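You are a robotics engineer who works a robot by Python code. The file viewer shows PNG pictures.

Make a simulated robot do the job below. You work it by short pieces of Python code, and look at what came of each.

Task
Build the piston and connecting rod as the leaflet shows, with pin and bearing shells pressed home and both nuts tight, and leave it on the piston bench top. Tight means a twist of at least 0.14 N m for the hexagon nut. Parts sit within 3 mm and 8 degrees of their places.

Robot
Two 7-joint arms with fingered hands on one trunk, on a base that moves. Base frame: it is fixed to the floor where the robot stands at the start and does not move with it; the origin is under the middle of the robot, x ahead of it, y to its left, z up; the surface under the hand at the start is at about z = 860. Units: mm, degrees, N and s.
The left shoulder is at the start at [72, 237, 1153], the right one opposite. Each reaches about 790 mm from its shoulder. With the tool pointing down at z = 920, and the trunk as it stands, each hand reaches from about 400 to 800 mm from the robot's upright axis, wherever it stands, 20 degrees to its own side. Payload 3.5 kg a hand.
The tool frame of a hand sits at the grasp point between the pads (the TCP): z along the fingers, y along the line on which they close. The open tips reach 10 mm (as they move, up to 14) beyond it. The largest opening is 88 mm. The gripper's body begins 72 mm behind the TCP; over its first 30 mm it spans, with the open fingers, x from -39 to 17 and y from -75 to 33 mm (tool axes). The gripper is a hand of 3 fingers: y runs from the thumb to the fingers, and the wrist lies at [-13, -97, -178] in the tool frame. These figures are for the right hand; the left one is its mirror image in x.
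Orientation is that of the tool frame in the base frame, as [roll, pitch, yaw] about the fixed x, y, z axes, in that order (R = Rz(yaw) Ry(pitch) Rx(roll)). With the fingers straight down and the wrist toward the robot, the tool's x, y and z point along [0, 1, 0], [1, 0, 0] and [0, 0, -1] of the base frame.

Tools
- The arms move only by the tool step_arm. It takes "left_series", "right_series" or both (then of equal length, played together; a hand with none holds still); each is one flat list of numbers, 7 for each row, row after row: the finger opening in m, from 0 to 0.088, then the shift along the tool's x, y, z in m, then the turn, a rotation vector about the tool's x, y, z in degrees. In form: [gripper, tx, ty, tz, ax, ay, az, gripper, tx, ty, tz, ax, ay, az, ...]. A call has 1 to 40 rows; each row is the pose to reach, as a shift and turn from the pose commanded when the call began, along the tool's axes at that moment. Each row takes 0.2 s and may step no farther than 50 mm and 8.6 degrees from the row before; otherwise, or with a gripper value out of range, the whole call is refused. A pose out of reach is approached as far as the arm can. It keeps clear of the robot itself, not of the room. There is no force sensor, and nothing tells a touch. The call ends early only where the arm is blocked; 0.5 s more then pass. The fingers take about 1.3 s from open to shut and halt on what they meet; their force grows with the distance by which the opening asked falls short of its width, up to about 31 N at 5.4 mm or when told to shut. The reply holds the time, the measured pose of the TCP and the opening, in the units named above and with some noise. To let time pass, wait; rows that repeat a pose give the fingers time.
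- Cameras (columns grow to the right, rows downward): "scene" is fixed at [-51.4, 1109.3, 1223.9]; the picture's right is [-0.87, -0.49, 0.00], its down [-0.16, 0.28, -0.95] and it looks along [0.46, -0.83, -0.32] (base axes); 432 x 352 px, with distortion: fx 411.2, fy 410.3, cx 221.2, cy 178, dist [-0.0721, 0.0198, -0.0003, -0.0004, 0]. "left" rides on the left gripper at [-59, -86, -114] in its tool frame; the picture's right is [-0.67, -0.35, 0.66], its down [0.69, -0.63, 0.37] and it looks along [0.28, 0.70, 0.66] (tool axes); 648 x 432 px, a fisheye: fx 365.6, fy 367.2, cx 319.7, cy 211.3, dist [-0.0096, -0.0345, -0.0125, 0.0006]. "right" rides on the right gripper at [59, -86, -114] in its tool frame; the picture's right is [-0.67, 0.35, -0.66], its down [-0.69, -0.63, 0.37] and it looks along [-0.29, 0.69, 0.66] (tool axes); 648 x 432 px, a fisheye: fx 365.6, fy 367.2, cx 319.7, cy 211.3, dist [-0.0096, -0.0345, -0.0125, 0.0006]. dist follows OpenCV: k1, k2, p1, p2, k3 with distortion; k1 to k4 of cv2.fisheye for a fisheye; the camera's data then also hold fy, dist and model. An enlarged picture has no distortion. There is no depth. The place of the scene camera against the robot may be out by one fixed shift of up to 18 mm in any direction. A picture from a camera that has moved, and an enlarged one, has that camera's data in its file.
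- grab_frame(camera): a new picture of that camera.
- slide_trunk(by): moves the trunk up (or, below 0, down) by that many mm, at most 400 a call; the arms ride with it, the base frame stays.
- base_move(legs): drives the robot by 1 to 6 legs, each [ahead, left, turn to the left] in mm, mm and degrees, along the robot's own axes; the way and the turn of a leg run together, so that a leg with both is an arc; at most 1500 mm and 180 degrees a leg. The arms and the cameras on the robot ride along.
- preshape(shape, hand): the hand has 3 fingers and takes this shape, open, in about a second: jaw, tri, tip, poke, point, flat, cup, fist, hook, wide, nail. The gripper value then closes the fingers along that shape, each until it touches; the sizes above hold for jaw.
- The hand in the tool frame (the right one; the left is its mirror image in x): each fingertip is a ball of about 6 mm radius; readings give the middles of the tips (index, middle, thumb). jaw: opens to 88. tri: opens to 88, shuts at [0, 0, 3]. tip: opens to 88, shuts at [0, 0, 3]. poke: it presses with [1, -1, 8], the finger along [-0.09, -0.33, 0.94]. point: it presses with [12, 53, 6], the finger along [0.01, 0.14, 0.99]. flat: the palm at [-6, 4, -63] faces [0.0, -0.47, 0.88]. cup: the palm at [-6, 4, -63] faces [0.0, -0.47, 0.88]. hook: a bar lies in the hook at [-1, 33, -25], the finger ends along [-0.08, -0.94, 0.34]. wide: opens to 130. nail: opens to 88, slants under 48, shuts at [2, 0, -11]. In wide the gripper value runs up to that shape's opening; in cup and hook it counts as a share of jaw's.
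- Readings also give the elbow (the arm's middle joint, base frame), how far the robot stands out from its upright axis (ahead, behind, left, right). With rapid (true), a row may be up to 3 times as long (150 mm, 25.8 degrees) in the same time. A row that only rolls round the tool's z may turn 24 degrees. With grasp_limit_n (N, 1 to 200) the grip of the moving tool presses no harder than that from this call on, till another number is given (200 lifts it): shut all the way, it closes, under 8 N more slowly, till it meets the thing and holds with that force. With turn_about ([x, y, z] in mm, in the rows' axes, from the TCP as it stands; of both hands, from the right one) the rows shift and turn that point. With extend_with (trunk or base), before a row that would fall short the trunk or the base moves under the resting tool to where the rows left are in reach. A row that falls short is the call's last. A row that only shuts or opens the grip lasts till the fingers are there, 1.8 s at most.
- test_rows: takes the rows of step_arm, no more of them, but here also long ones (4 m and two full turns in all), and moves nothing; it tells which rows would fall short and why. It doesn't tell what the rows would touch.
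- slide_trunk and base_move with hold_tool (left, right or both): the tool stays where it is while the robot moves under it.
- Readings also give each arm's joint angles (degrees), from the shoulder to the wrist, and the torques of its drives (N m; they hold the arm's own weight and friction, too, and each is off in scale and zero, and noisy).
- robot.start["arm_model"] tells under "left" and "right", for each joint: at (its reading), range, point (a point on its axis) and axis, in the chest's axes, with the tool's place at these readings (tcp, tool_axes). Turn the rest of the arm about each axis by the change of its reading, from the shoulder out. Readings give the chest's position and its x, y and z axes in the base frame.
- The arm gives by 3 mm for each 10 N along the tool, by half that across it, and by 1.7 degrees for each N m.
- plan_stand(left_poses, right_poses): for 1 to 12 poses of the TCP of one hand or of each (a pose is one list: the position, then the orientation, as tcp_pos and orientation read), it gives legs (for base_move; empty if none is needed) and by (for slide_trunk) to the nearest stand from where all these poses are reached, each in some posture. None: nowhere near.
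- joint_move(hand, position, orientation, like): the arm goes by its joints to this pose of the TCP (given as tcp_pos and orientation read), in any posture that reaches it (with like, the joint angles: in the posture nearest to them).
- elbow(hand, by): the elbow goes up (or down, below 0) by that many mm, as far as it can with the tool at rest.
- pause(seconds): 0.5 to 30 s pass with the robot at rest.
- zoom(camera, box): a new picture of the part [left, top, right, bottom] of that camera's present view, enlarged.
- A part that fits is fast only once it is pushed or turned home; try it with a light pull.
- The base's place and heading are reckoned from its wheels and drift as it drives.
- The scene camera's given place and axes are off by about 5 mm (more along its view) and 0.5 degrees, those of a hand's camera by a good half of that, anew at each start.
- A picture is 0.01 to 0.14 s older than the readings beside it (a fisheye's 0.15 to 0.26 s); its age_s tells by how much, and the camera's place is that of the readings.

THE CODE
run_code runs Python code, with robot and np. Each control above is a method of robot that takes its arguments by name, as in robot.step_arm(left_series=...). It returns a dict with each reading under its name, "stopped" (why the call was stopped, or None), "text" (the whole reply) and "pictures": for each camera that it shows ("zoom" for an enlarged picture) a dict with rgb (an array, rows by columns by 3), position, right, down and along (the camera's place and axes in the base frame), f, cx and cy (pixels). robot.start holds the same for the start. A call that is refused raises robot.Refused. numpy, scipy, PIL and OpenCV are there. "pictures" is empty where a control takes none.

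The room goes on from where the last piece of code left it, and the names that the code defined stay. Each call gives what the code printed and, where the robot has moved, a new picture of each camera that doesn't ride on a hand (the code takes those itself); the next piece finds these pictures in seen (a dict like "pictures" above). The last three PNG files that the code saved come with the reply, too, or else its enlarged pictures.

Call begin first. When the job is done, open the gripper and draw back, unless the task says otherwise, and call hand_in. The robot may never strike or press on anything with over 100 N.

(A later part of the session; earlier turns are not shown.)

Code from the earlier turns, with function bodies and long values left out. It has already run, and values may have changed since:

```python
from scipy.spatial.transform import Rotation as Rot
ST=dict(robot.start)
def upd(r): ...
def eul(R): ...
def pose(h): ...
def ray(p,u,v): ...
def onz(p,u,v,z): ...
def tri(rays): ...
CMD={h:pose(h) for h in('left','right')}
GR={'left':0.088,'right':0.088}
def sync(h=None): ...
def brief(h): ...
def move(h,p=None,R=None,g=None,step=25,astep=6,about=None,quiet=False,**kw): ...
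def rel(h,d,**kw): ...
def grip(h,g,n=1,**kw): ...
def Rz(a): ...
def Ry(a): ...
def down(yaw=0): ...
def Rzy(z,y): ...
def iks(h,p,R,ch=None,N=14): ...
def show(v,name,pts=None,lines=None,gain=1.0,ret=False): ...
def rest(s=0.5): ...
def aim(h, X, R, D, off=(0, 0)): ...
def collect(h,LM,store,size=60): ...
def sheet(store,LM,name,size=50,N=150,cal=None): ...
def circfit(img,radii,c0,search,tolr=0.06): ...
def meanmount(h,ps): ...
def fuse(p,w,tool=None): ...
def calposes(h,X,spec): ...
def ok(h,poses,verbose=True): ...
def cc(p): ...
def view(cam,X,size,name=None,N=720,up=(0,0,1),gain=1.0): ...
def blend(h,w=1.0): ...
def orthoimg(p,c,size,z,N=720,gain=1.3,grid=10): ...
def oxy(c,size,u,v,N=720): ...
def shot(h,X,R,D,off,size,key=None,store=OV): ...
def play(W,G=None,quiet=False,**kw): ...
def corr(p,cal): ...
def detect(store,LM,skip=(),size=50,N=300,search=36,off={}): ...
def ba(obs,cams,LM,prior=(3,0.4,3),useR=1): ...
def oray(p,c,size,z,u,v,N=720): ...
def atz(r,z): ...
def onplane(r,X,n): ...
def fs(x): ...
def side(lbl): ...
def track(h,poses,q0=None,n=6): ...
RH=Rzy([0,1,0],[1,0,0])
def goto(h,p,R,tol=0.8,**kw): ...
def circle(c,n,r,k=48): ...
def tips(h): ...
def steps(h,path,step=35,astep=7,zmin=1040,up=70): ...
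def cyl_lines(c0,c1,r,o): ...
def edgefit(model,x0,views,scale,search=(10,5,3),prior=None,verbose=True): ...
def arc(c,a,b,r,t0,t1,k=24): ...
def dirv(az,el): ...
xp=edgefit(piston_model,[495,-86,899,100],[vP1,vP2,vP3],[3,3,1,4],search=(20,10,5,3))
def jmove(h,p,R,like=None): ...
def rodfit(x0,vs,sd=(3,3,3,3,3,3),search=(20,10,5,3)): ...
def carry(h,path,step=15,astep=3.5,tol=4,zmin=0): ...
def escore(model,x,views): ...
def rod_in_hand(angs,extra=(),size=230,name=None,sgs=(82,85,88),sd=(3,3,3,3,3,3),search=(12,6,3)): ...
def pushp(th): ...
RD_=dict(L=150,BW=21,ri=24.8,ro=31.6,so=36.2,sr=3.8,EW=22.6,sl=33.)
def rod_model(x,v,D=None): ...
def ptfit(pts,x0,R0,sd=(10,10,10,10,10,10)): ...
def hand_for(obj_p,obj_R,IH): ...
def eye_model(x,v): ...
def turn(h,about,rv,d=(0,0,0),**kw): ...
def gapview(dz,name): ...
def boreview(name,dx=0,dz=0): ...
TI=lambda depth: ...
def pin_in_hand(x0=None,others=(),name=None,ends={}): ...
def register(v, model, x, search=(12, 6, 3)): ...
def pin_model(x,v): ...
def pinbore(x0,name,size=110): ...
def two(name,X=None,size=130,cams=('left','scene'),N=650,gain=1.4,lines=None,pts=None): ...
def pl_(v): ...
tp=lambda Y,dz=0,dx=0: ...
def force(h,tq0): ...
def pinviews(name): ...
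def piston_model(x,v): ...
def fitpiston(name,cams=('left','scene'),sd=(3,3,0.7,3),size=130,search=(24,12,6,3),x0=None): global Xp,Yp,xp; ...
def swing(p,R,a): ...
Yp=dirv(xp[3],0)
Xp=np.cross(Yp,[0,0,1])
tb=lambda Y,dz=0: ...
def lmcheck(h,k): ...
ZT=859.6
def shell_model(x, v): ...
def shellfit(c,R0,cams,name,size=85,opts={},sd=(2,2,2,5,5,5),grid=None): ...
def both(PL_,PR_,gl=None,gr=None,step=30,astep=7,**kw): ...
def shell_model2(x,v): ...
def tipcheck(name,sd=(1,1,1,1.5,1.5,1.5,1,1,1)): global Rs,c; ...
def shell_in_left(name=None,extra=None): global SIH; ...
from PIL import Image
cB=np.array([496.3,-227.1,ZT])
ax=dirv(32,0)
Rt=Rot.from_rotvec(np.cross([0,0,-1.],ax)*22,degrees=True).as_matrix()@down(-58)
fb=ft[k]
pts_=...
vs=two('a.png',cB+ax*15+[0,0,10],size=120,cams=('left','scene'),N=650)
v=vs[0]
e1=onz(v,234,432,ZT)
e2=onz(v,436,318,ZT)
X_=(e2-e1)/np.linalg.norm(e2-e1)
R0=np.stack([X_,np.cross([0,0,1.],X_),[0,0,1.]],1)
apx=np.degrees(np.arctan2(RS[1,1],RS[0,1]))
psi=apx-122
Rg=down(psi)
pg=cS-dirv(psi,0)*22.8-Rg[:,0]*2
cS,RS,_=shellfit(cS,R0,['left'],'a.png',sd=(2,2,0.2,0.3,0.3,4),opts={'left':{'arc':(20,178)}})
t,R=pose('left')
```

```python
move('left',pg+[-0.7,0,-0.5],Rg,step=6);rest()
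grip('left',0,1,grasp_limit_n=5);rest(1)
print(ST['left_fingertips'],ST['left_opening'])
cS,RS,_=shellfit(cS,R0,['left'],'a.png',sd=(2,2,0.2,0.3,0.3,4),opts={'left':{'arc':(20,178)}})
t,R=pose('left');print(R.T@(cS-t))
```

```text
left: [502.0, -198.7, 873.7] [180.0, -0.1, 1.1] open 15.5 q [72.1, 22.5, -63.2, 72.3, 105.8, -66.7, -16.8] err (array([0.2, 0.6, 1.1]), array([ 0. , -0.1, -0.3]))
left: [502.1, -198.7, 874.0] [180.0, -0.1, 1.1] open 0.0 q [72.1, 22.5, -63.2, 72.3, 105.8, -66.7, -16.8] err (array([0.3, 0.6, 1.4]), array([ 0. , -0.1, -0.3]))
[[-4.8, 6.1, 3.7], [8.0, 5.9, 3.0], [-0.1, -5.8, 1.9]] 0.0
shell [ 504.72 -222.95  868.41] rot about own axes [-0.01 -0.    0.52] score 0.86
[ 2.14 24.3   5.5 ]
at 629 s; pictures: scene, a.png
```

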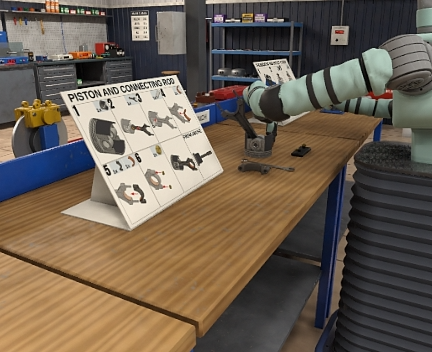

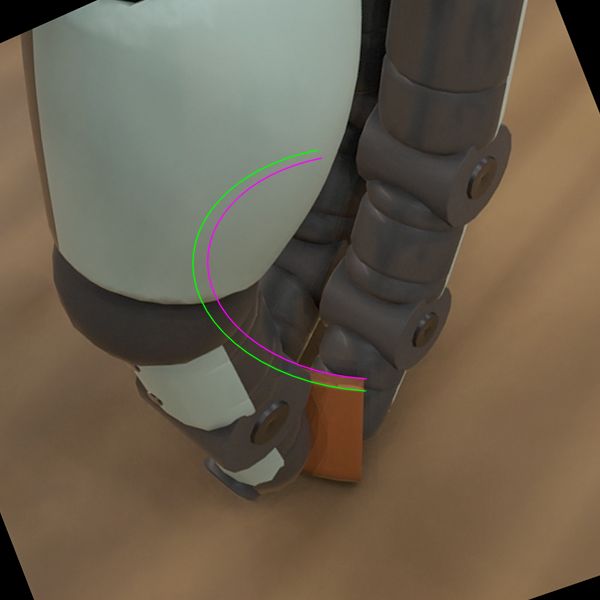

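```python
rel('left',[0,0,12],step=4);rest(1)
print(ST['left_fingertips'],ST['left_opening'])
t,R=pose('left')
two('a.png',t+R@[5,12,5],size=100,cams=('left','right'))
rest(8);print(ST['left_fingertips'],ST['left_opening'])
two('b.png',t+R@[5,12,5],size=100,cams=('left','scene'))
```

```text
left: [501.5, -199.5, 885.8] [180.0, -0.1, 1.1] open 0.0 q [73.2, 23.1, -62.9, 73.3, 106.6, -67.6, -15.5] err (array([-0.3, -0.2,  1.2]), array([ 0. , -0.1, -0.3]))
[[-4.8, 6.1, 3.7], [8.0, 5.9, 3.0], [-0.1, -5.8, 1.9]] 0.0
[[-4.8, 6.1, 3.7], [8.0, 5.9, 3.0], [-0.1, -5.8, 1.9]] 0.0
at 639 s; pictures: scene, a.png, b.png
```

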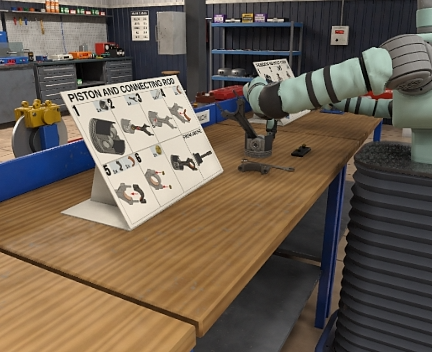

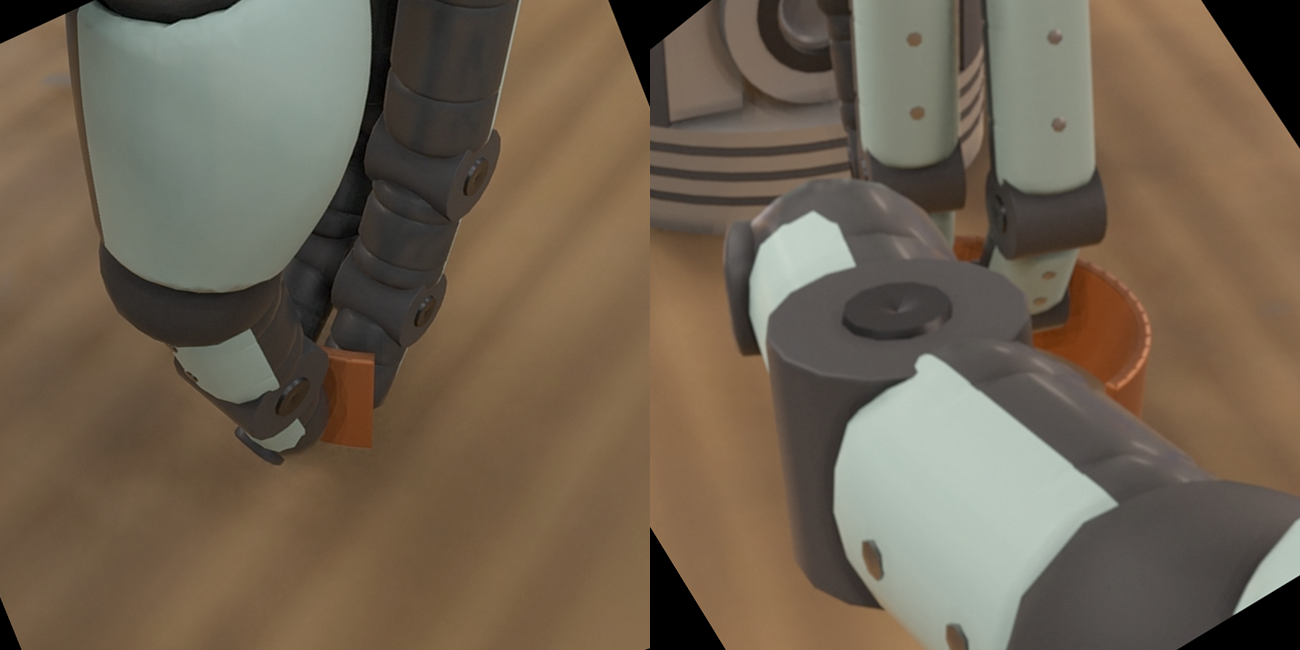

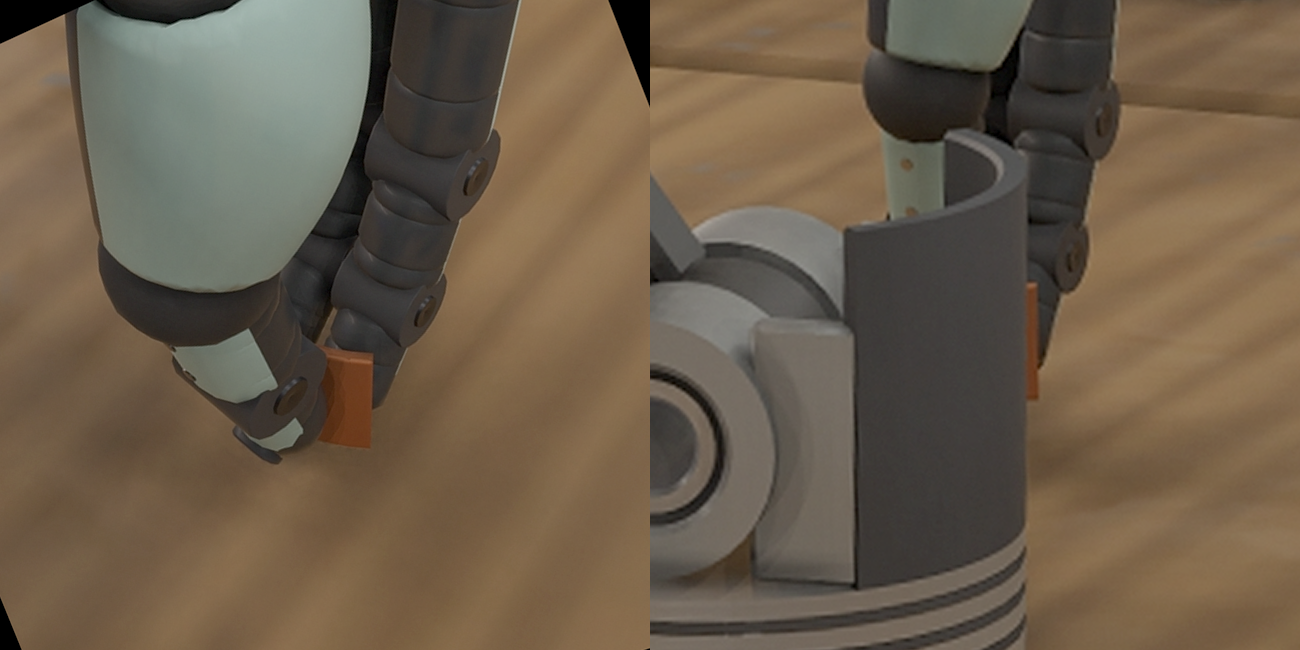

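```python
print(robot.start['arm_model']['left'])
def shell_hand(cen,th,X=None,Y=None,Z=None):
    X=Xp if X is None else X;Y=Yp if Y is None else Y;Z=np.array([0,0,1.]) if Z is None else Z
    y=X*np.cos(np.radians(th))-Z*np.sin(np.radians(th));R=Rzy(-Y,y)
    return cen-R@cIH,R
cIH=np.array([2.0,23.5,5.5])
BC=xp[:3]+[0,0,150.5]
pF,RF=shell_hand(BC,25);print(pF,RF)
path=[(np.array([490,-199,990.]),Rg),(np.array([470,-130,1040.]),down(-45)),(pF+Yp*60+[0,0,25],RF),(pF+[0,0,25],RF),(pF,RF)]
print(ok('left',path))
```

```text
{'at': [67.18, 88.17, -30.8, 118.96, 111.02, -100.89, 80.33], 'range': [[-66.0, 170.0], [-23.0, 147.0], [-147.0, 147.0], [2.0, 144.0], [-164.0, 164.0], [-164.0, 164.0], [-172.0, 172.0]], 'point': [[36.5, 172.0, 1.0], [54.8, 235.8, 12.7], [81.9, 320.8, 27.2], [167.6, 509.2, 76.3], [235.0, 459.5, 123.1], [339.1, 313.5, 198.1], [378.2, 313.6, 159.4]], 'axis': [[0.001, -0.9551, -0.2963], [0.3853, -0.2731, 0.8815], [-0.2998, -0.9404, -0.1603], [0.5523, -0.0341, -0.8329], [-0.5354, 0.7513, -0.3858], [-0.9558, -0.1464, -0.255], [-0.7108, -0.001, 0.7034]], 'slides': [False, False, False, False, False, False, False], 'tcp': [460.6, 301.0, 36.1], 'tool_axes': [[-0.001, 1.0, 0.0003], [0.9895, 0.0009, 0.1443], [0.1443, 0.0005, -0.9895]]}
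[ 475.96  -90.26 1061.84] [[-0.41  0.89  0.2 ]
 [-0.08  0.18 -0.98]
 [-0.91 -0.42 -0.  ]]
True
at 639 s; pictures: scene
```

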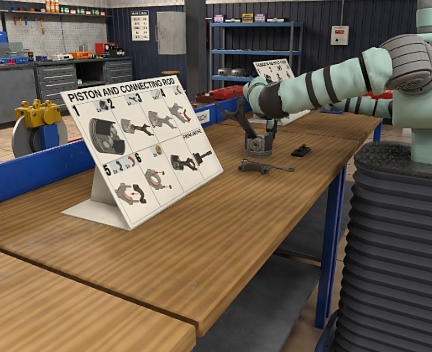

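```python
track('left',path)
iks('left',pF,RF)
print(ST['trunk travel left (down, up)'],ST['stands out'],ST['robot x, y, heading'])
```

```text
left [ 490. -199.  990.] [ 77.  25. -52.  81. 110. -83.  -1.] 0.0 elbow [ 355.  138. 1108.] wrist [ 500. -102. 1168.]
   left [ 470. -130. 1040.] [ 84.  45. -60. 111.  91. -82.  63.] 0.001 elbow [ 342.  223. 1173.] wrist [ 410.  -53. 1218.]
   left [ 464.  -31. 1087.] [ 23.  35.  -7. 132.  69. -66. 129.] 0.0 elbow [163. 268. 939.] wrist [ 338.  125. 1116.]
   left [ 476.  -90. 1087.] [ 27.  15.  -9. 129.  61. -80. 128.] 0.0 elbow [184. 169. 905.] wrist [ 350.   66. 1116.]
   left [ 476.  -90. 1062.] [ 23.  11.  -8. 127.  60. -77. 121.] 0.0 elbow [162. 155. 893.] wrist [ 350.   66. 1091.]
   left [ 100.   66. -112.  129.  140.   45.   45.] margin 15 elbow [ 289.  296. 1253.] wrist [ 350.   66. 1091.]
   left [  29.   35.  -23.  128. -159.   58.  -73.] margin 5 elbow [192. 258. 948.] wrist [ 350.   66. 1091.]
   left [ 23.  11.  -8. 127.  60. -77. 121.] margin 17 elbow [162. 155. 893.] wrist [ 350.   66. 1091.]
   left [  92.   68. -103.  129.  -12.  -42. -122.] margin 15 elbow [ 282.  309. 1228.] wrist [ 350.   66. 1091.]
[-248.0, 207.0] [568.0, 230.0, 331.0, 532.0] [-0.7, -127.5, 0.4]
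at 639 s; pictures: none, as the robot has not moved
```

```python
r=upd(robot.slide_trunk(by=140));rest();print(r['stopped']);sync('left');sync('right')
for h in('left','right'):print(brief(h),ST[h+'_elbow'])
print(ST['chest position'],ST['chest axes'],ST['left_fingertips'])
path=[(np.array([470,-130,1050.]),down(-45)),(pF+Yp*60+[0,0,25],RF),(pF+[0,0,25],RF),(pF,RF)]
track('left',path);iks('left',pF,RF);print(ok('left',path))
t,R=pose('left')
two('a.png',t+R@[5,12,5],size=110,cams=('left','scene','right'),N=480)
```

```text
None
left: [501.9, -198.1, 1024.3] [-179.8, -0.3, 1.1] open 0.0 q [64.4, 13.4, -51.1, 60.4, 102.7, -77.4, -21.8] [305.2, 104.5, 1199.3]
right: [490.2, -379.0, 1124.1] [-113.3, -84.5, 31.3] open 60.4 q [17.9, 42.6, -4.1, 82.5, 141.7, -69.3, 33.9] [128.0, -565.8, 1112.2]
[-23.9, -130.0, 1314.0] [[0.9999, 0.0019, -0.0155], [-0.0019, 1.0, 0.0013], [0.0155, -0.0013, 0.9999]] [[-4.8, 6.1, 3.7], [8.0, 5.9, 3.0], [-0.1, -5.8, 1.9]]
   left [ 470. -130. 1050.] [ 58.  33. -58.  99.  71. -76.  49.] 0.001 elbow [ 288.  206. 1202.] wrist [ 411.  -53. 1228.]
   left [ 464.  -31. 1087.] [ 10.  32. -20. 111.  67. -38.  97.] 0.0 elbow [  90.  260. 1063.] wrist [ 338.  125. 1116.]
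   left [ 476.  -90. 1087.] [ 13.  19. -21. 108.  57. -44. 101.] 0.0 elbow [ 106.  197. 1040.] wrist [ 350.   66. 1116.]
   left [ 476.  -90. 1062.] [ 12.  19. -22. 105.  59. -39.  95.] 0.0 elbow [ 100.  197. 1038.] wrist [ 350.   66. 1091.]
   left [ 12.  20. -23. 105.  58. -39.  96.] margin 39 elbow [ 101.  201. 1040.] wrist [ 350.   66. 1091.]
   left [  14.   24.  -27.  105. -142.   35.  -97.] margin 22 elbow [ 110.  218. 1048.] wrist [ 350.   66. 1091.]
   left [ 61.  53. -94. 106. 123.  35.  45.] margin 38 elbow [ 255.  291. 1243.] wrist [ 350.   66. 1091.]
   left [  62.   53.  -96.  106.  -39.  -37. -114.] margin 38 elbow [ 259.  289. 1248.] wrist [ 350.   66. 1091.]
True
at 642 s; pictures: scene, a.png
```

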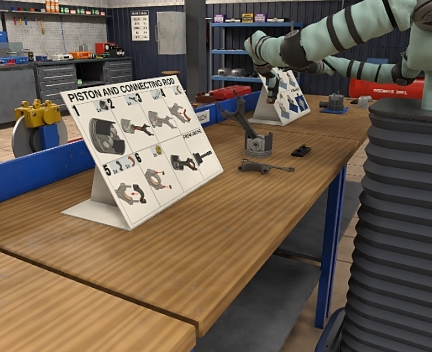

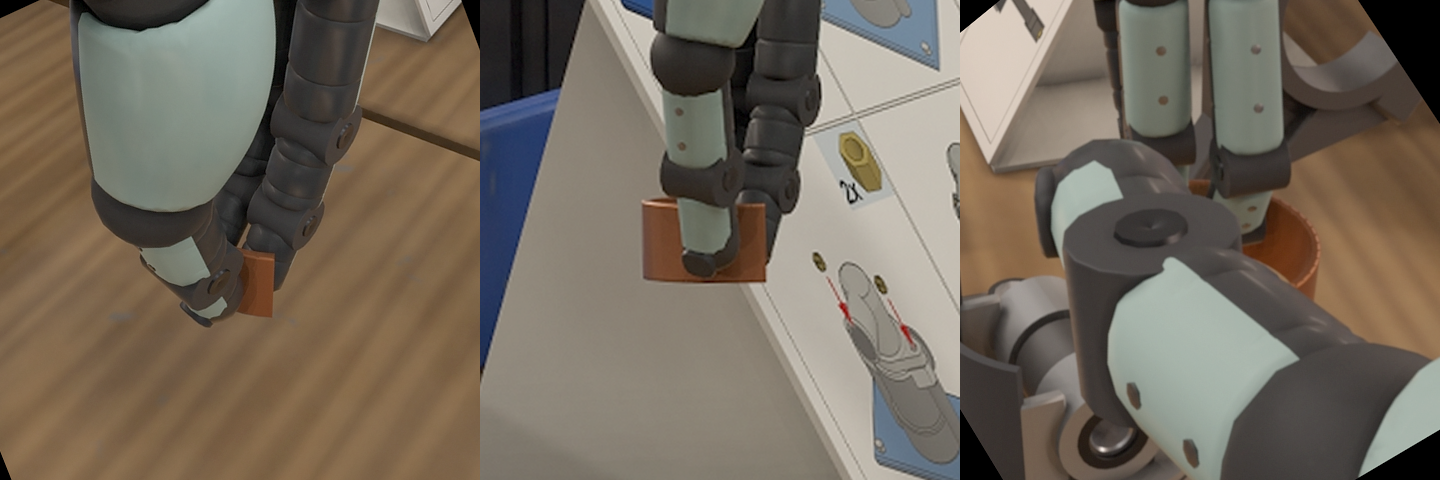

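```python
carry('left',[(np.array([470,-130,1050.]),down(-45)),(pF+Yp*70+[0,0,30],RF)],step=20,astep=5);rest()
t,R=pose('left');print(ST['left_fingertips'])
two('a.png',t+R@[5,18,5],size=110,cams=('left','scene','right'),N=480)
vs=fitpiston('b.png',cams=('scene','right','left'))
```

```text
left: [470.0, -131.4, 1049.8] [180.0, 0.5, 45.4] open 0.0 q [56.8, 31.9, -55.7, 99.9, 71.2, -78.2, 49.2] (array([ 0. , -1.4, -0.2]), array([-0.4,  0.4,  0.4])) [282.2, 203.9, 1195.7]
left: [461.8, -23.8, 1092.0] [-89.1, 64.7, -167.7] open 0.0 q [9.2, 33.1, -19.0, 112.9, 68.5, -38.6, 98.1] (array([-0.4, -2.2,  0.2]), array([-0.4,  0.2,  0.2])) [83.7, 262.7, 1061.9]
[[-4.8, 6.1, 3.7], [8.0, 5.9, 3.0], [-0.1, -5.8, 1.9]]
fit [495.45 -89.   900.5   98.6 ] inl 0.72
at 651 s; pictures: scene, a.png, b.png
```

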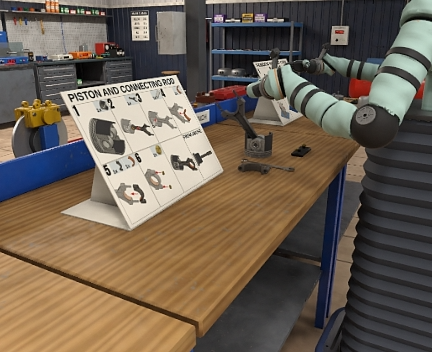

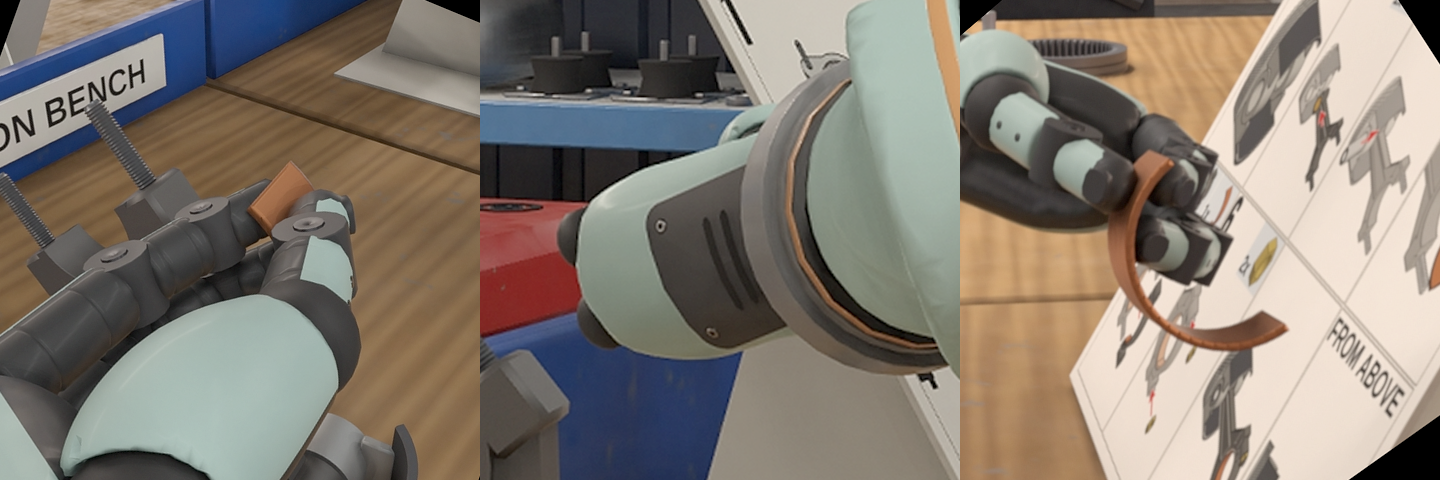

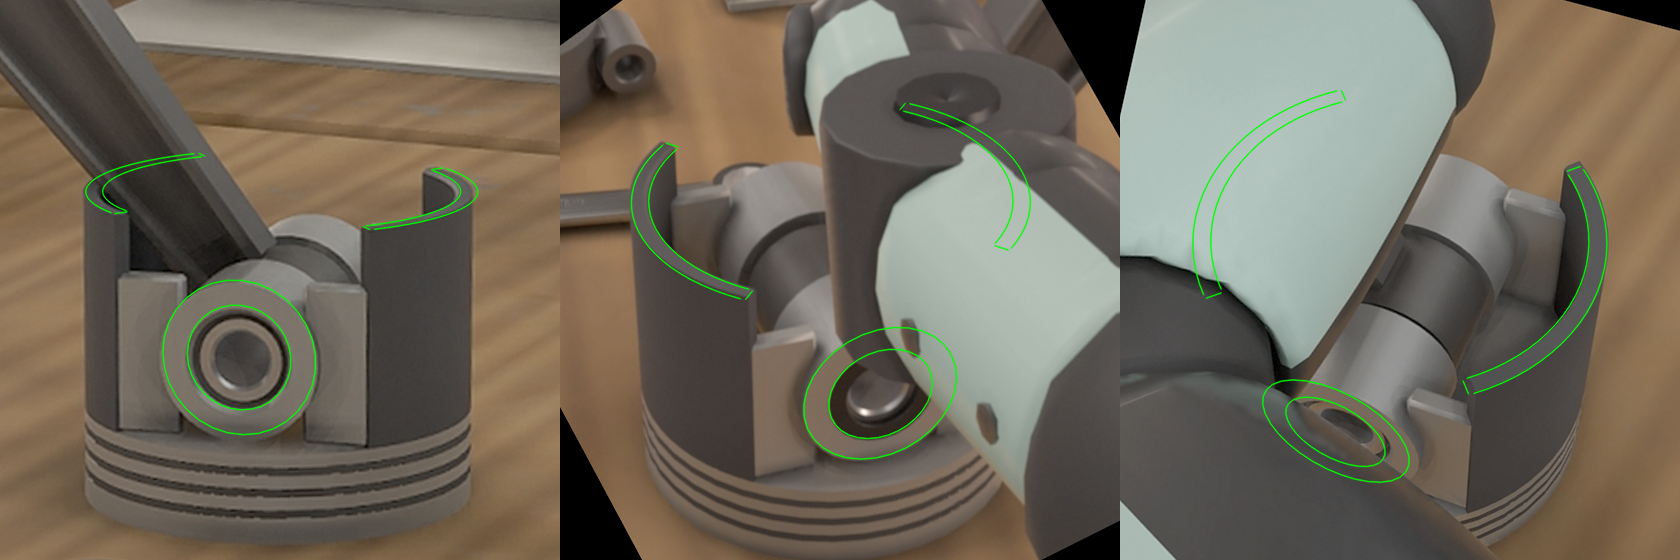

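```python
xp[2]=899.8
Ru=Rz(xp[3]-90)@RH;pu=xp[:3]+[0,0,87]-Yp*2.5
pl,Rl=swing(pu,Ru,41);print(pl,eul(Rl))
pa=[(np.array([500,-260,1020.]),swing(pu,Ru,20)[1]),(pl-Yp*50,Rl)]
track('right',pa+[(pl,Rl),(pu,Ru)]);print(ok('right',pa+[(pl,Rl),(pu,Ru)]))
GR['right']=0.05
steps('right',pa,zmin=0);rest()
def rodR(a):
    X=Rot.from_rotvec(Yp*a,degrees=True).apply([0,0,1.]);return np.stack([X,np.cross(Yp,X),Yp],1)
def rodfit(c,R0,cams,name,size=240,sd=(2,2,1,2,2,2),parts={},opts={}):
    vs=[]
    for cam in cams:
        v=view(cam,c+R0[:,0]*(150 if size<150 else 95),size,None,N=600);v['R0']=R0;v['parts']=parts.get(cam,'bs');v.update(opts.get(cam,{}));vs.append(v)
    st=[np.r_[c+R0[:,2]*dz,R0[:,2]*a+R0[:,1]*b] for a in np.arange(-3,3.1,0.5) for b in(-1,0,1) for dz in(-2,0,2)]
    st=sorted(st,key=lambda y:-escore(rod_model,y,vs))[:3]
    x=max([edgefit(rod_model,y,vs,sd,search=(8,5,3),verbose=False) for y in st],key=lambda y:escore(rod_model,y,vs))
    R=Rot.from_rotvec(x[3:],degrees=True).as_matrix()@R0
    print('rod eye',x[:3],'big',x[:3]+R[:,0]*150.5,'X',R[:,0].round(3),'Z',R[:,2].round(3),'lean',np.degrees(np.arctan2(R[:,0]@Xp,R[2,0])).round(1),'score',round(escore(rod_model,x,vs),2))
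    if name: Image.fromarray(np.hstack([show(v,None,lines=rod_model(x,v),gain=1.5,ret=True) for v in vs])).save(name)
    return x[:3],R,vs
ce,Rr,_=rodfit(xp[:3],rodR(41),['right','scene'],'a.png')
```

```text
[552.26 -82.94 965.46] [-90.  -49.    8.6]
   right [ 500. -260. 1020.] [ 20.  14.   4.  75. 110. -79.  49.] 0.0 elbow [ 145. -435. 1048.] wrist [ 432. -450. 1041.]
   right [ 560. -132.  965.] [ 40.   4.  -4.  42.  97. -68.  56.] 0.0 elbow [ 233. -363. 1099.] wrist [ 506. -320. 1020.]
   right [552. -83. 965.] [ 41.   1. -10.  42.  96. -60.  56.] 0.0 elbow [ 232. -344. 1099.] wrist [ 498. -271. 1020.]
   right [496. -91. 987.] [ 23.  -3.  -5.  60. 114. -58.   4.] 0.0 elbow [ 155. -343. 1046.] wrist [ 427. -282.  974.]
True
right: [499.0, -259.7, 1020.3] [-90.0, -70.0, 8.7] open 49.9 q [21.3, 30.8, -18.7, 75.9, 127.3, -57.8, 38.6] (array([-1. ,  0.3,  0.3]), array([0. , 0. , 0.1])) [148.5, -506.0, 1077.8]
right: [559.8, -133.8, 965.0] [-90.0, -49.2, 8.3] open 50.0 q [41.7, 15.5, -31.5, 46.1, 119.7, -53.7, 52.7] (array([ 0.1, -1.4, -0.5]), array([ 0. , -0.2, -0.3])) [246.2, -404.1, 1107.5]
rod eye [494.73 -83.89 898.96] big [ 589.68  -71.61 1015.08] X [0.63 0.08 0.77] Z [-0.15  0.99  0.01] lean 39.5 score 3.11
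at 655 s; pictures: scene, a.png
```

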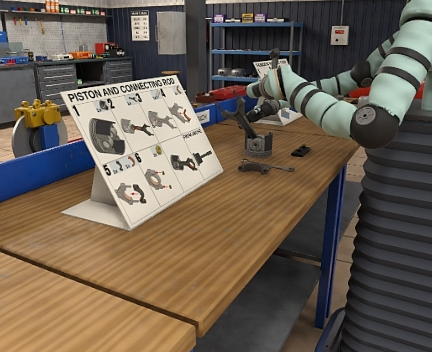

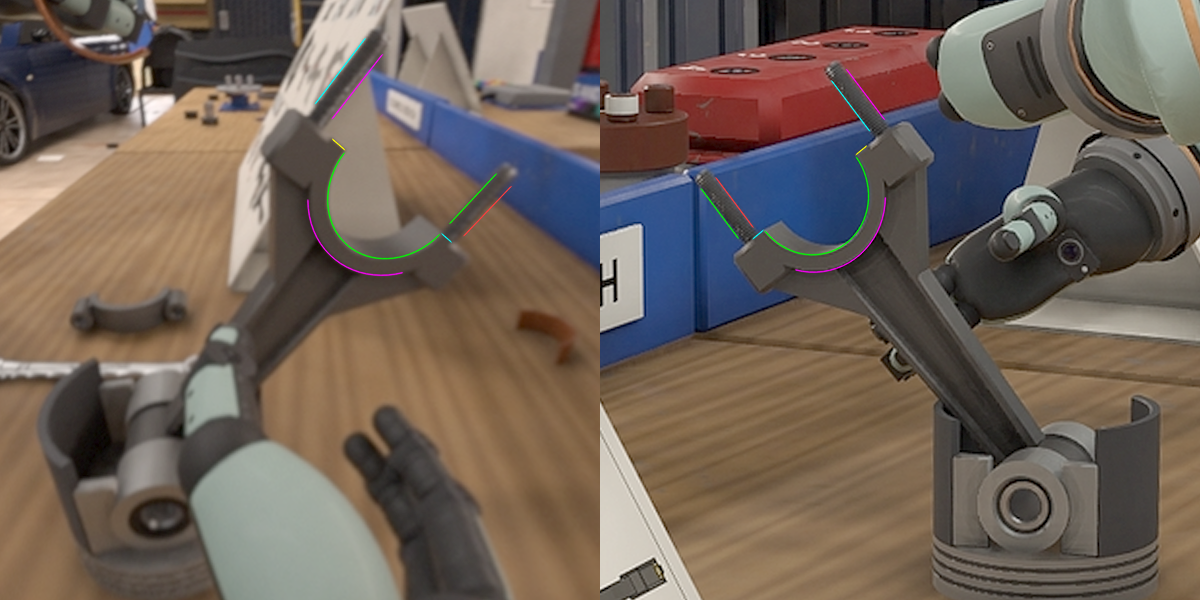

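```python
vs=fitpiston('b.png',cams=('scene','right'),sd=(3,3,0.3,3))
Ru=Rz(xp[3]-90)@RH;pu=xp[:3]+[0,0,85]-Yp*1.5
pl,Rl=swing(pu,Ru,39.5);print(pl)
move('right',pl-Yp*25,Rl,g=52,step=10);move('right',pl,Rl,step=6);rest()
t,R=pose('right')
two('a.png',t,size=110,cams=('right','scene','left'),N=520,pts=tips('right'))
print(Rr.T@(tips('right')-ce).T)
```

```text
fit [496.49 -89.5  900.2   98.97] inl 0.7
[550.13 -82.56 965.79]
right: [552.9, -108.2, 966.8] [-90.1, -50.7, 9.0] open 52.2 q [41.5, 13.2, -32.2, 47.1, 117.4, -50.9, 51.7] err (array([-1.1, -0.9,  1. ]), array([-0. , -0.2, -0. ]))
right: [549.3, -83.2, 966.7] [-90.1, -50.7, 9.0] open 52.2 q [42.1, 10.9, -33.3, 46.7, 115.3, -48.3, 52.3] err (array([-0.8, -0.6,  0.9]), array([-0. , -0.2, -0. ]))
[[ 91.75  77.67  86.43]
 [ 30.49  30.54 -33.19]
 [ -2.59  -3.75  -2.79]]
at 658 s; pictures: scene, b.png, a.png
```

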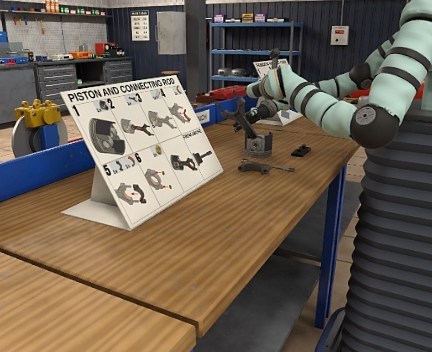

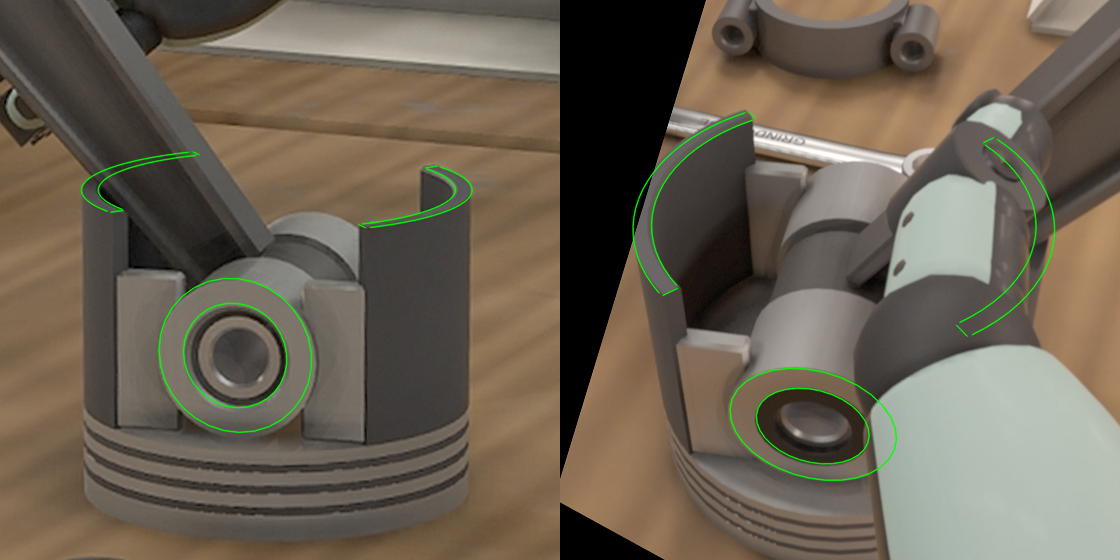

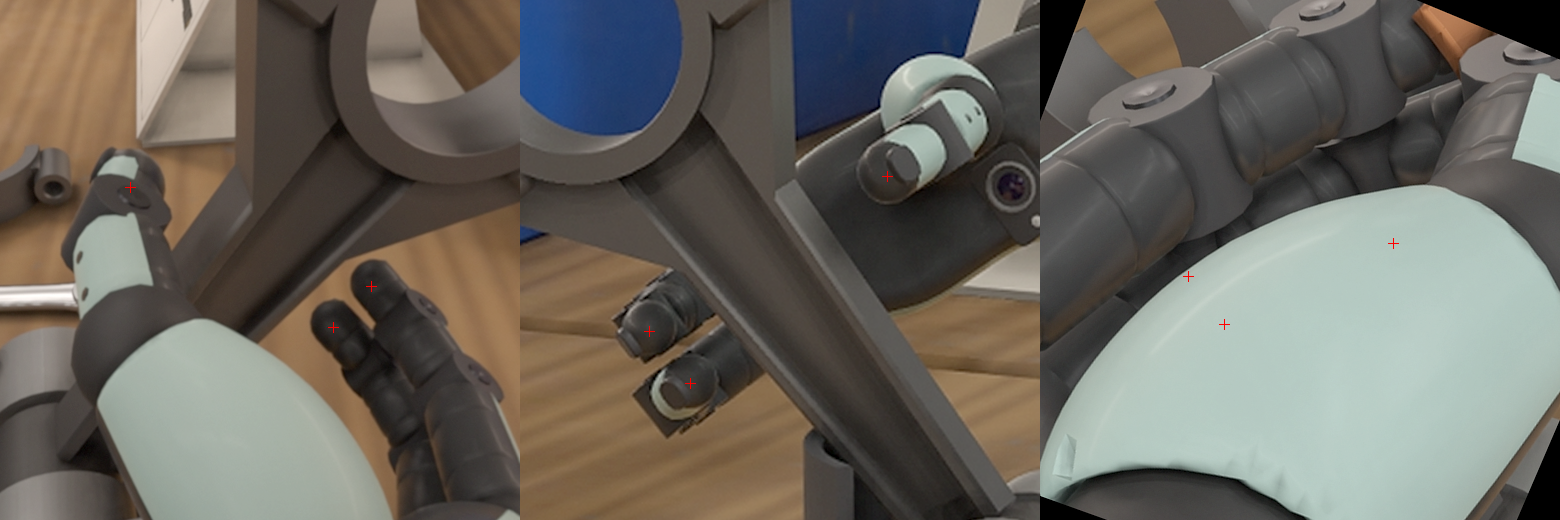

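```python
ce,Rr,_=rodfit(ce,Rr,['right','scene'],'a.png',size=140,sd=(2,2,1,1,1,1))
print(Rr.T@(tips('right')-ce).T)
print((ce-xp[:3])@Yp)
```

```text
rod eye [496.12 -89.6  899.07] big [ 589.76  -71.58 1015.5 ] X [0.62 0.12 0.77] Z [-0.17  0.98 -0.01] lean 39.3 score 2.83
[[ 91.22  77.1   86.11]
 [ 30.5   30.5  -33.2 ]
 [ -0.38  -0.99  -0.21]]
-0.03954833940724515
at 658 s; pictures: a.png
```

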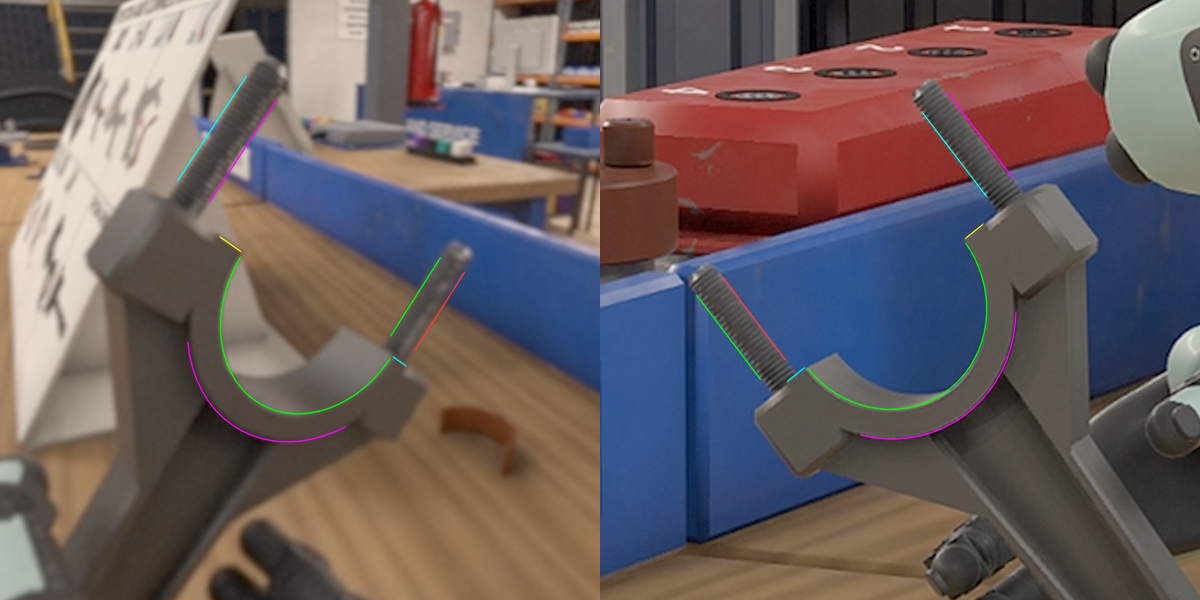

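```python
xp=np.array([496.3,-89.5,899.5,99.3]);Yp=dirv(xp[3],0);Xp=np.cross(Yp,[0,0,1])
grip('right',0,1,grasp_limit_n=22);rest()
print(ST['right_fingertips'])
p0,R0=CMD['right']
play({'right':[swing(p0,R0,-a) for a in np.linspace(0,39.3,21)[1:]]});rest()
ce,Rr,_=rodfit(xp[:3],rodR(0),['right','scene'],'a.png',size=140,sd=(2,2,1,1,1,1))
print(Rr.T@(tips('right')-ce).T)
two('b.png',xp[:3]+[0,0,100],size=300,cams=('scene','left'))
```

```text
right: [550.0, -82.7, 968.1] [-90.1, -50.7, 9.0] open 17.8 q [42.1, 10.8, -33.3, 46.6, 115.3, -48.2, 52.2] err (array([-0.1, -0.1,  2.3]), array([-0. , -0.2, -0. ]))
[[4.4, 16.3, 3.5], [-9.2, 16.0, 2.5], [-0.5, -17.2, 2.7]]
right: [496.6, -92.3, 987.5] [-68.7, -89.6, -12.2] open 18.0 q [24.0, 3.2, -14.8, 60.7, 122.3, -51.9, 1.6] err (array([ 0. , -1. ,  2.3]), array([-0.1,  0.2,  0.1]))
rod eye [494.43 -91.16 898.81] big [ 498.18  -88.13 1049.23] X [0.03 0.02 1.  ] Z [-0.16  0.99 -0.02] lean 1.6 score 2.11
[[ 92.2   79.77  87.36]
 [ 16.23  15.69 -16.88]
 [  0.36  -0.31  -1.16]]
at 666 s; pictures: scene, a.png, b.png
```

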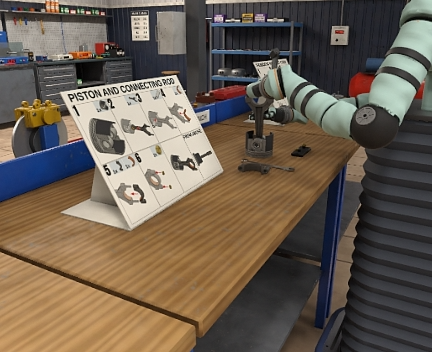

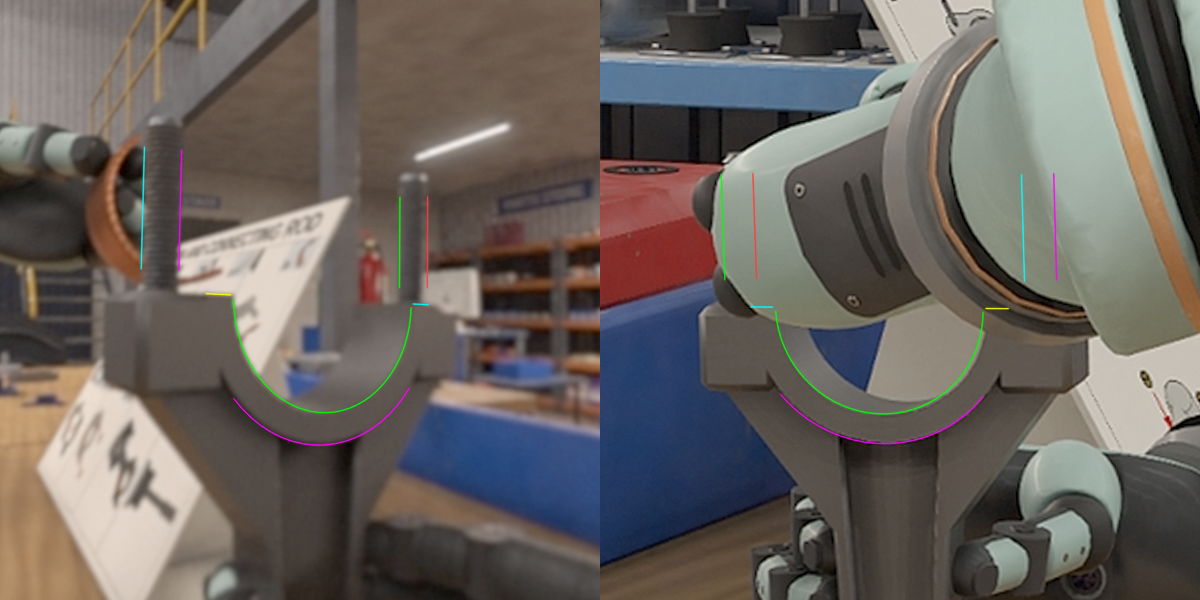

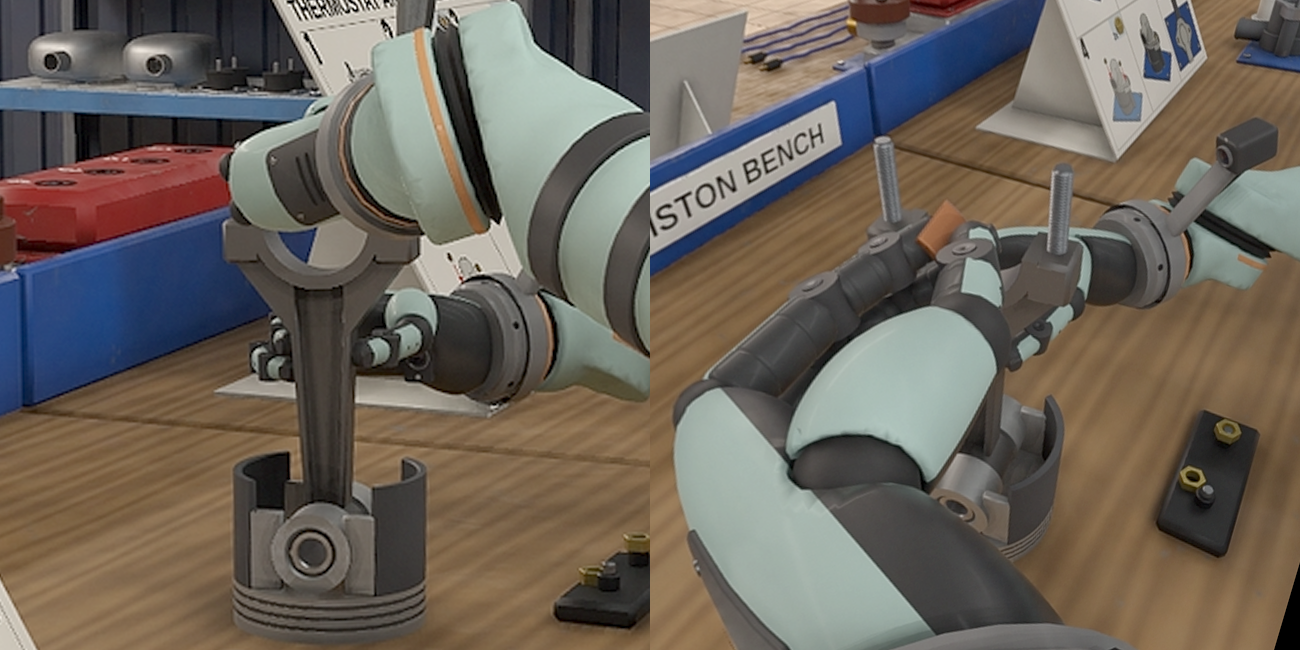

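```python
BC=np.array([497.6,-89.3,1049.4]);Z_=np.array([0,0,1.])
pF,RF=shell_hand(BC,25)
move('left',pF+Yp*30+Z_*14,RF,step=10,astep=3);rest()
def shell_pred():
    t,R=pose('left');c=t+R@cIH;Y=R@(Rz(0)@np.array([np.sin(np.radians(58)),-np.cos(np.radians(58)),0]));Z=-R[:,2]
    return c,np.stack([np.cross(Y,Z),Y,Z],1)
c,Rs=shell_pred();print(c,Rs)
def sl(v):
    v['R0']=Rs;L=[(l,0) for l in shell_model(np.r_[c,0,0,0],v)];v.pop('sgn');v['R0']=Rr;v['parts']='bs'
    return L+[(l,2) for l in rod_model(np.r_[ce,0,0,0],v)]
vs=two('a.png',BC+Yp*12+Z_*10,size=120,cams=('right','left'),N=700,lines=sl)
```

```text
left: [472.2, -58.8, 1074.4] [-89.8, 64.7, -170.1] open 0.0 q [12.3, 28.3, -22.8, 108.1, 65.5, -37.8, 96.4] err (array([ 0.5, -1.2, -0.7]), array([-0.1,  0.3,  0.4]))
[ 493.6   -60.81 1062.53] [[ 0.53 -0.83 -0.16]
 [ 0.09 -0.14  0.99]
 [-0.84 -0.54 -0.  ]]
at 667 s; pictures: scene, a.png
```

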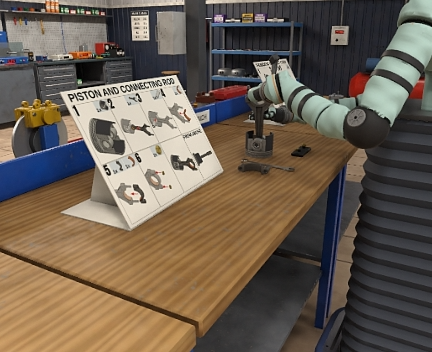

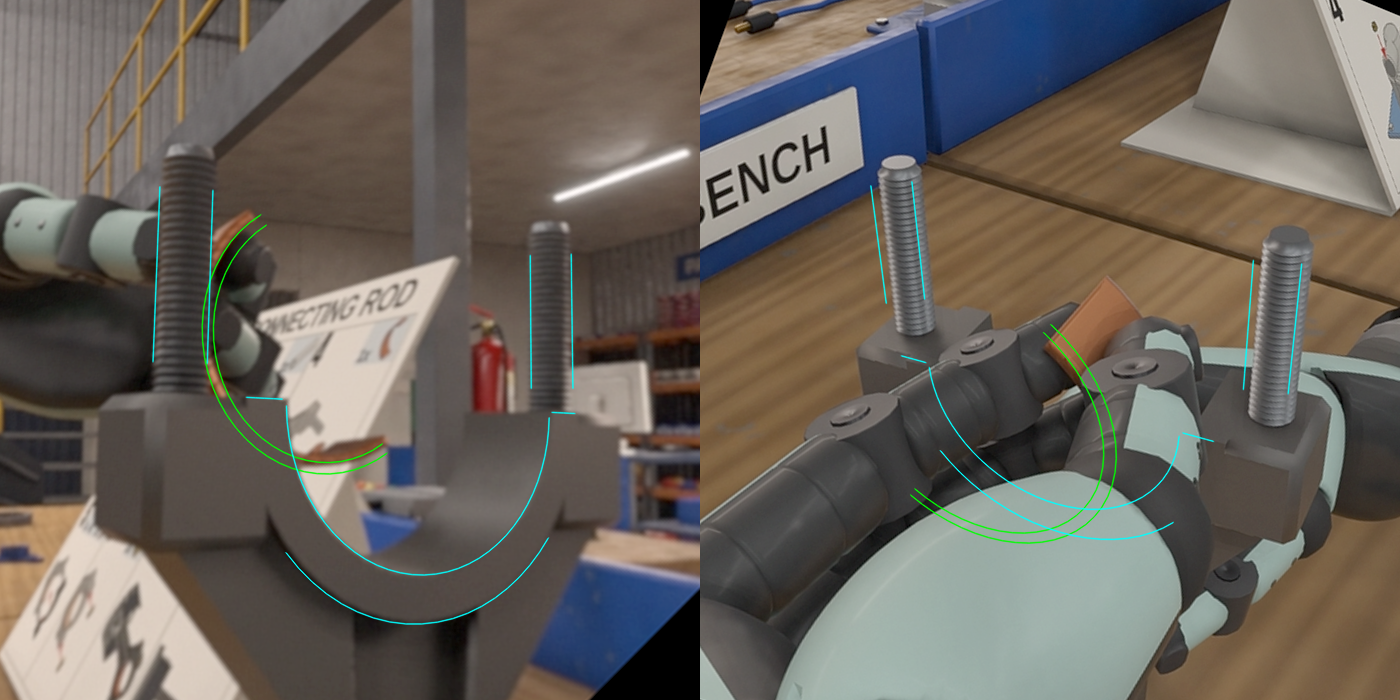

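```python
vR,vL=vs
for nm,a,b in [('far tip',(550,226),(198,163)),('near tip',(190,150),(588,235))]:
    print(nm,tri([ray(vR,*a),ray(vL,*b)]))
def big_model(x,v):
    R=Rot.from_rotvec(x[3:6],degrees=True).as_matrix()@v['R0'];c=x[:3];X,Y,Z=R.T;o=v['position'];s=v.setdefault('sgn',1 if (o-c)@Z>0 else -1);L=[];P=v.get('parts','bs');D=RD_
    f=c+Z*s*D['BW']/2
    if 'b' in P: L+=[arc(f,X,Y,D['ri'],92,268,36)]
    if 'o' in P: L+=[arc(f,X,Y,D['ro'],130,230,20)]
    if 'p' in P:
        for e in v.get('pl',(1,-1)): L+=[f+np.outer(np.linspace(26,38,8)*e,Y)]
    if 's' in P:
        for e in v.get('studs',(1,-1)): L+=cyl_lines(c+Y*D['so']*e+X*v.get('s0',3),c+Y*D['so']*e+X*31,D['sr'],o)
    return L
Rb=rodR(0.8)
vR['R0']=Rb;vR['parts']='bops';vR.pop('sgn',0)
xr=edgefit(big_model,np.r_[ce+Rr[:,0]*150.5,0,0,0],[vR],(2,2,2,1,1,1))
x=ptfit([(vL,(198,163),(34.5,36.2,0)),(vL,(216,328),(0,36.2,0)),(vL,(588,235),(34.5,-36.2,0)),(vL,(573,419),(0,-36.2,0))],np.r_[BC,0,0,0],Rb,sd=(3,3,3,1,1,1))
vR2=dict(vR);vR2['R0']=Rs;vR2.pop('sgn');vR2['arcs']=[('ro',-1,150,178),('ri',-1,150,178),('ro',-1,2,40),('ri',-1,2,40)]
Image.fromarray(show(vR,None,lines=big_model(xr,vR),ret=True,gain=1.4)).save('a.png')
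```

```text
far tip (array([ 533.53,  -82.83, 1082.6 ]), [0.5896740619131633, 0.5896740619132176])
near tip (array([ 462.98,  -95.63, 1084.6 ]), [0.551226735143323, 0.5512267351435133])
fit [ 498.41  -87.76 1049.33   -0.85    0.63    0.56] inl 0.87
ptfit [ 496.54  -88.51 1048.79    0.06    1.31   -0.05] [0.07 0.15 0.28 0.19]
at 667 s; pictures: a.png
```

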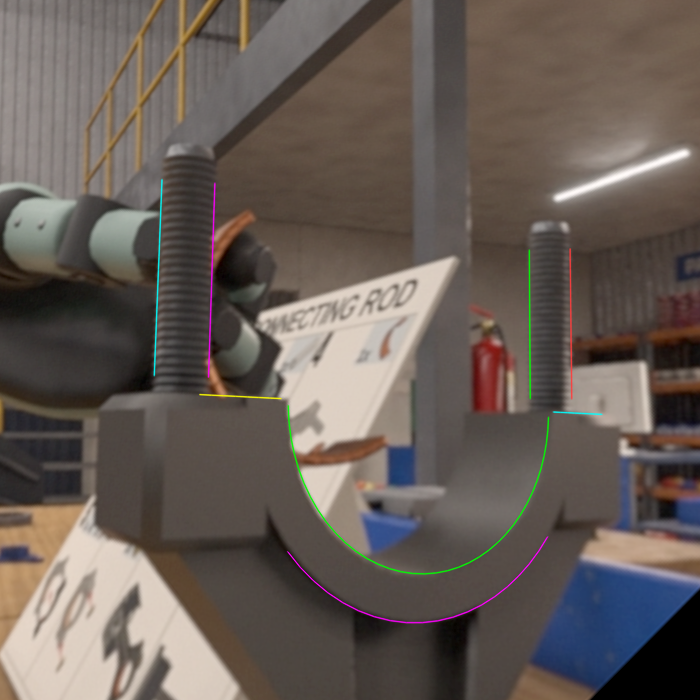

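```python
BC=np.array([496.8,-88.4,1048.9])
pF,RF=shell_hand(BC,35)
move('left',pF+Yp*30+Z_*8+Xp*2,RF,step=10,astep=3,quiet=True)
move('left',pF+Z_*7+Xp*2,RF,step=5);rest()
c,Rs=shell_pred();print(c,Rb.T@(c-BC))
def sl(v):
    v['R0']=Rs;v.pop('sgn',0);L=[(l,0) for l in shell_model(np.r_[c,0,0,0],v)];v.pop('sgn');v['R0']=Rb;v['parts']='bps'
    return L+[(l,2) for l in big_model(xr if v['cam']=='right' else x,v)]
vs=two('a.png',BC+Z_*5,size=100,cams=('right','left'),N=700,lines=sl)
```

```text
left: [479.4, -87.3, 1070.7] [-89.6, 54.8, -170.2] open 0.0 q [16.2, 24.3, -23.6, 106.1, 64.0, -47.6, 110.0] err (array([-0.6, -1.7, -0.3]), array([-0.3,  0.2,  0.2]))
[ 498.14  -89.58 1055.46] [ 6.57  1.03 -1.38]
at 671 s; pictures: scene, a.png
```

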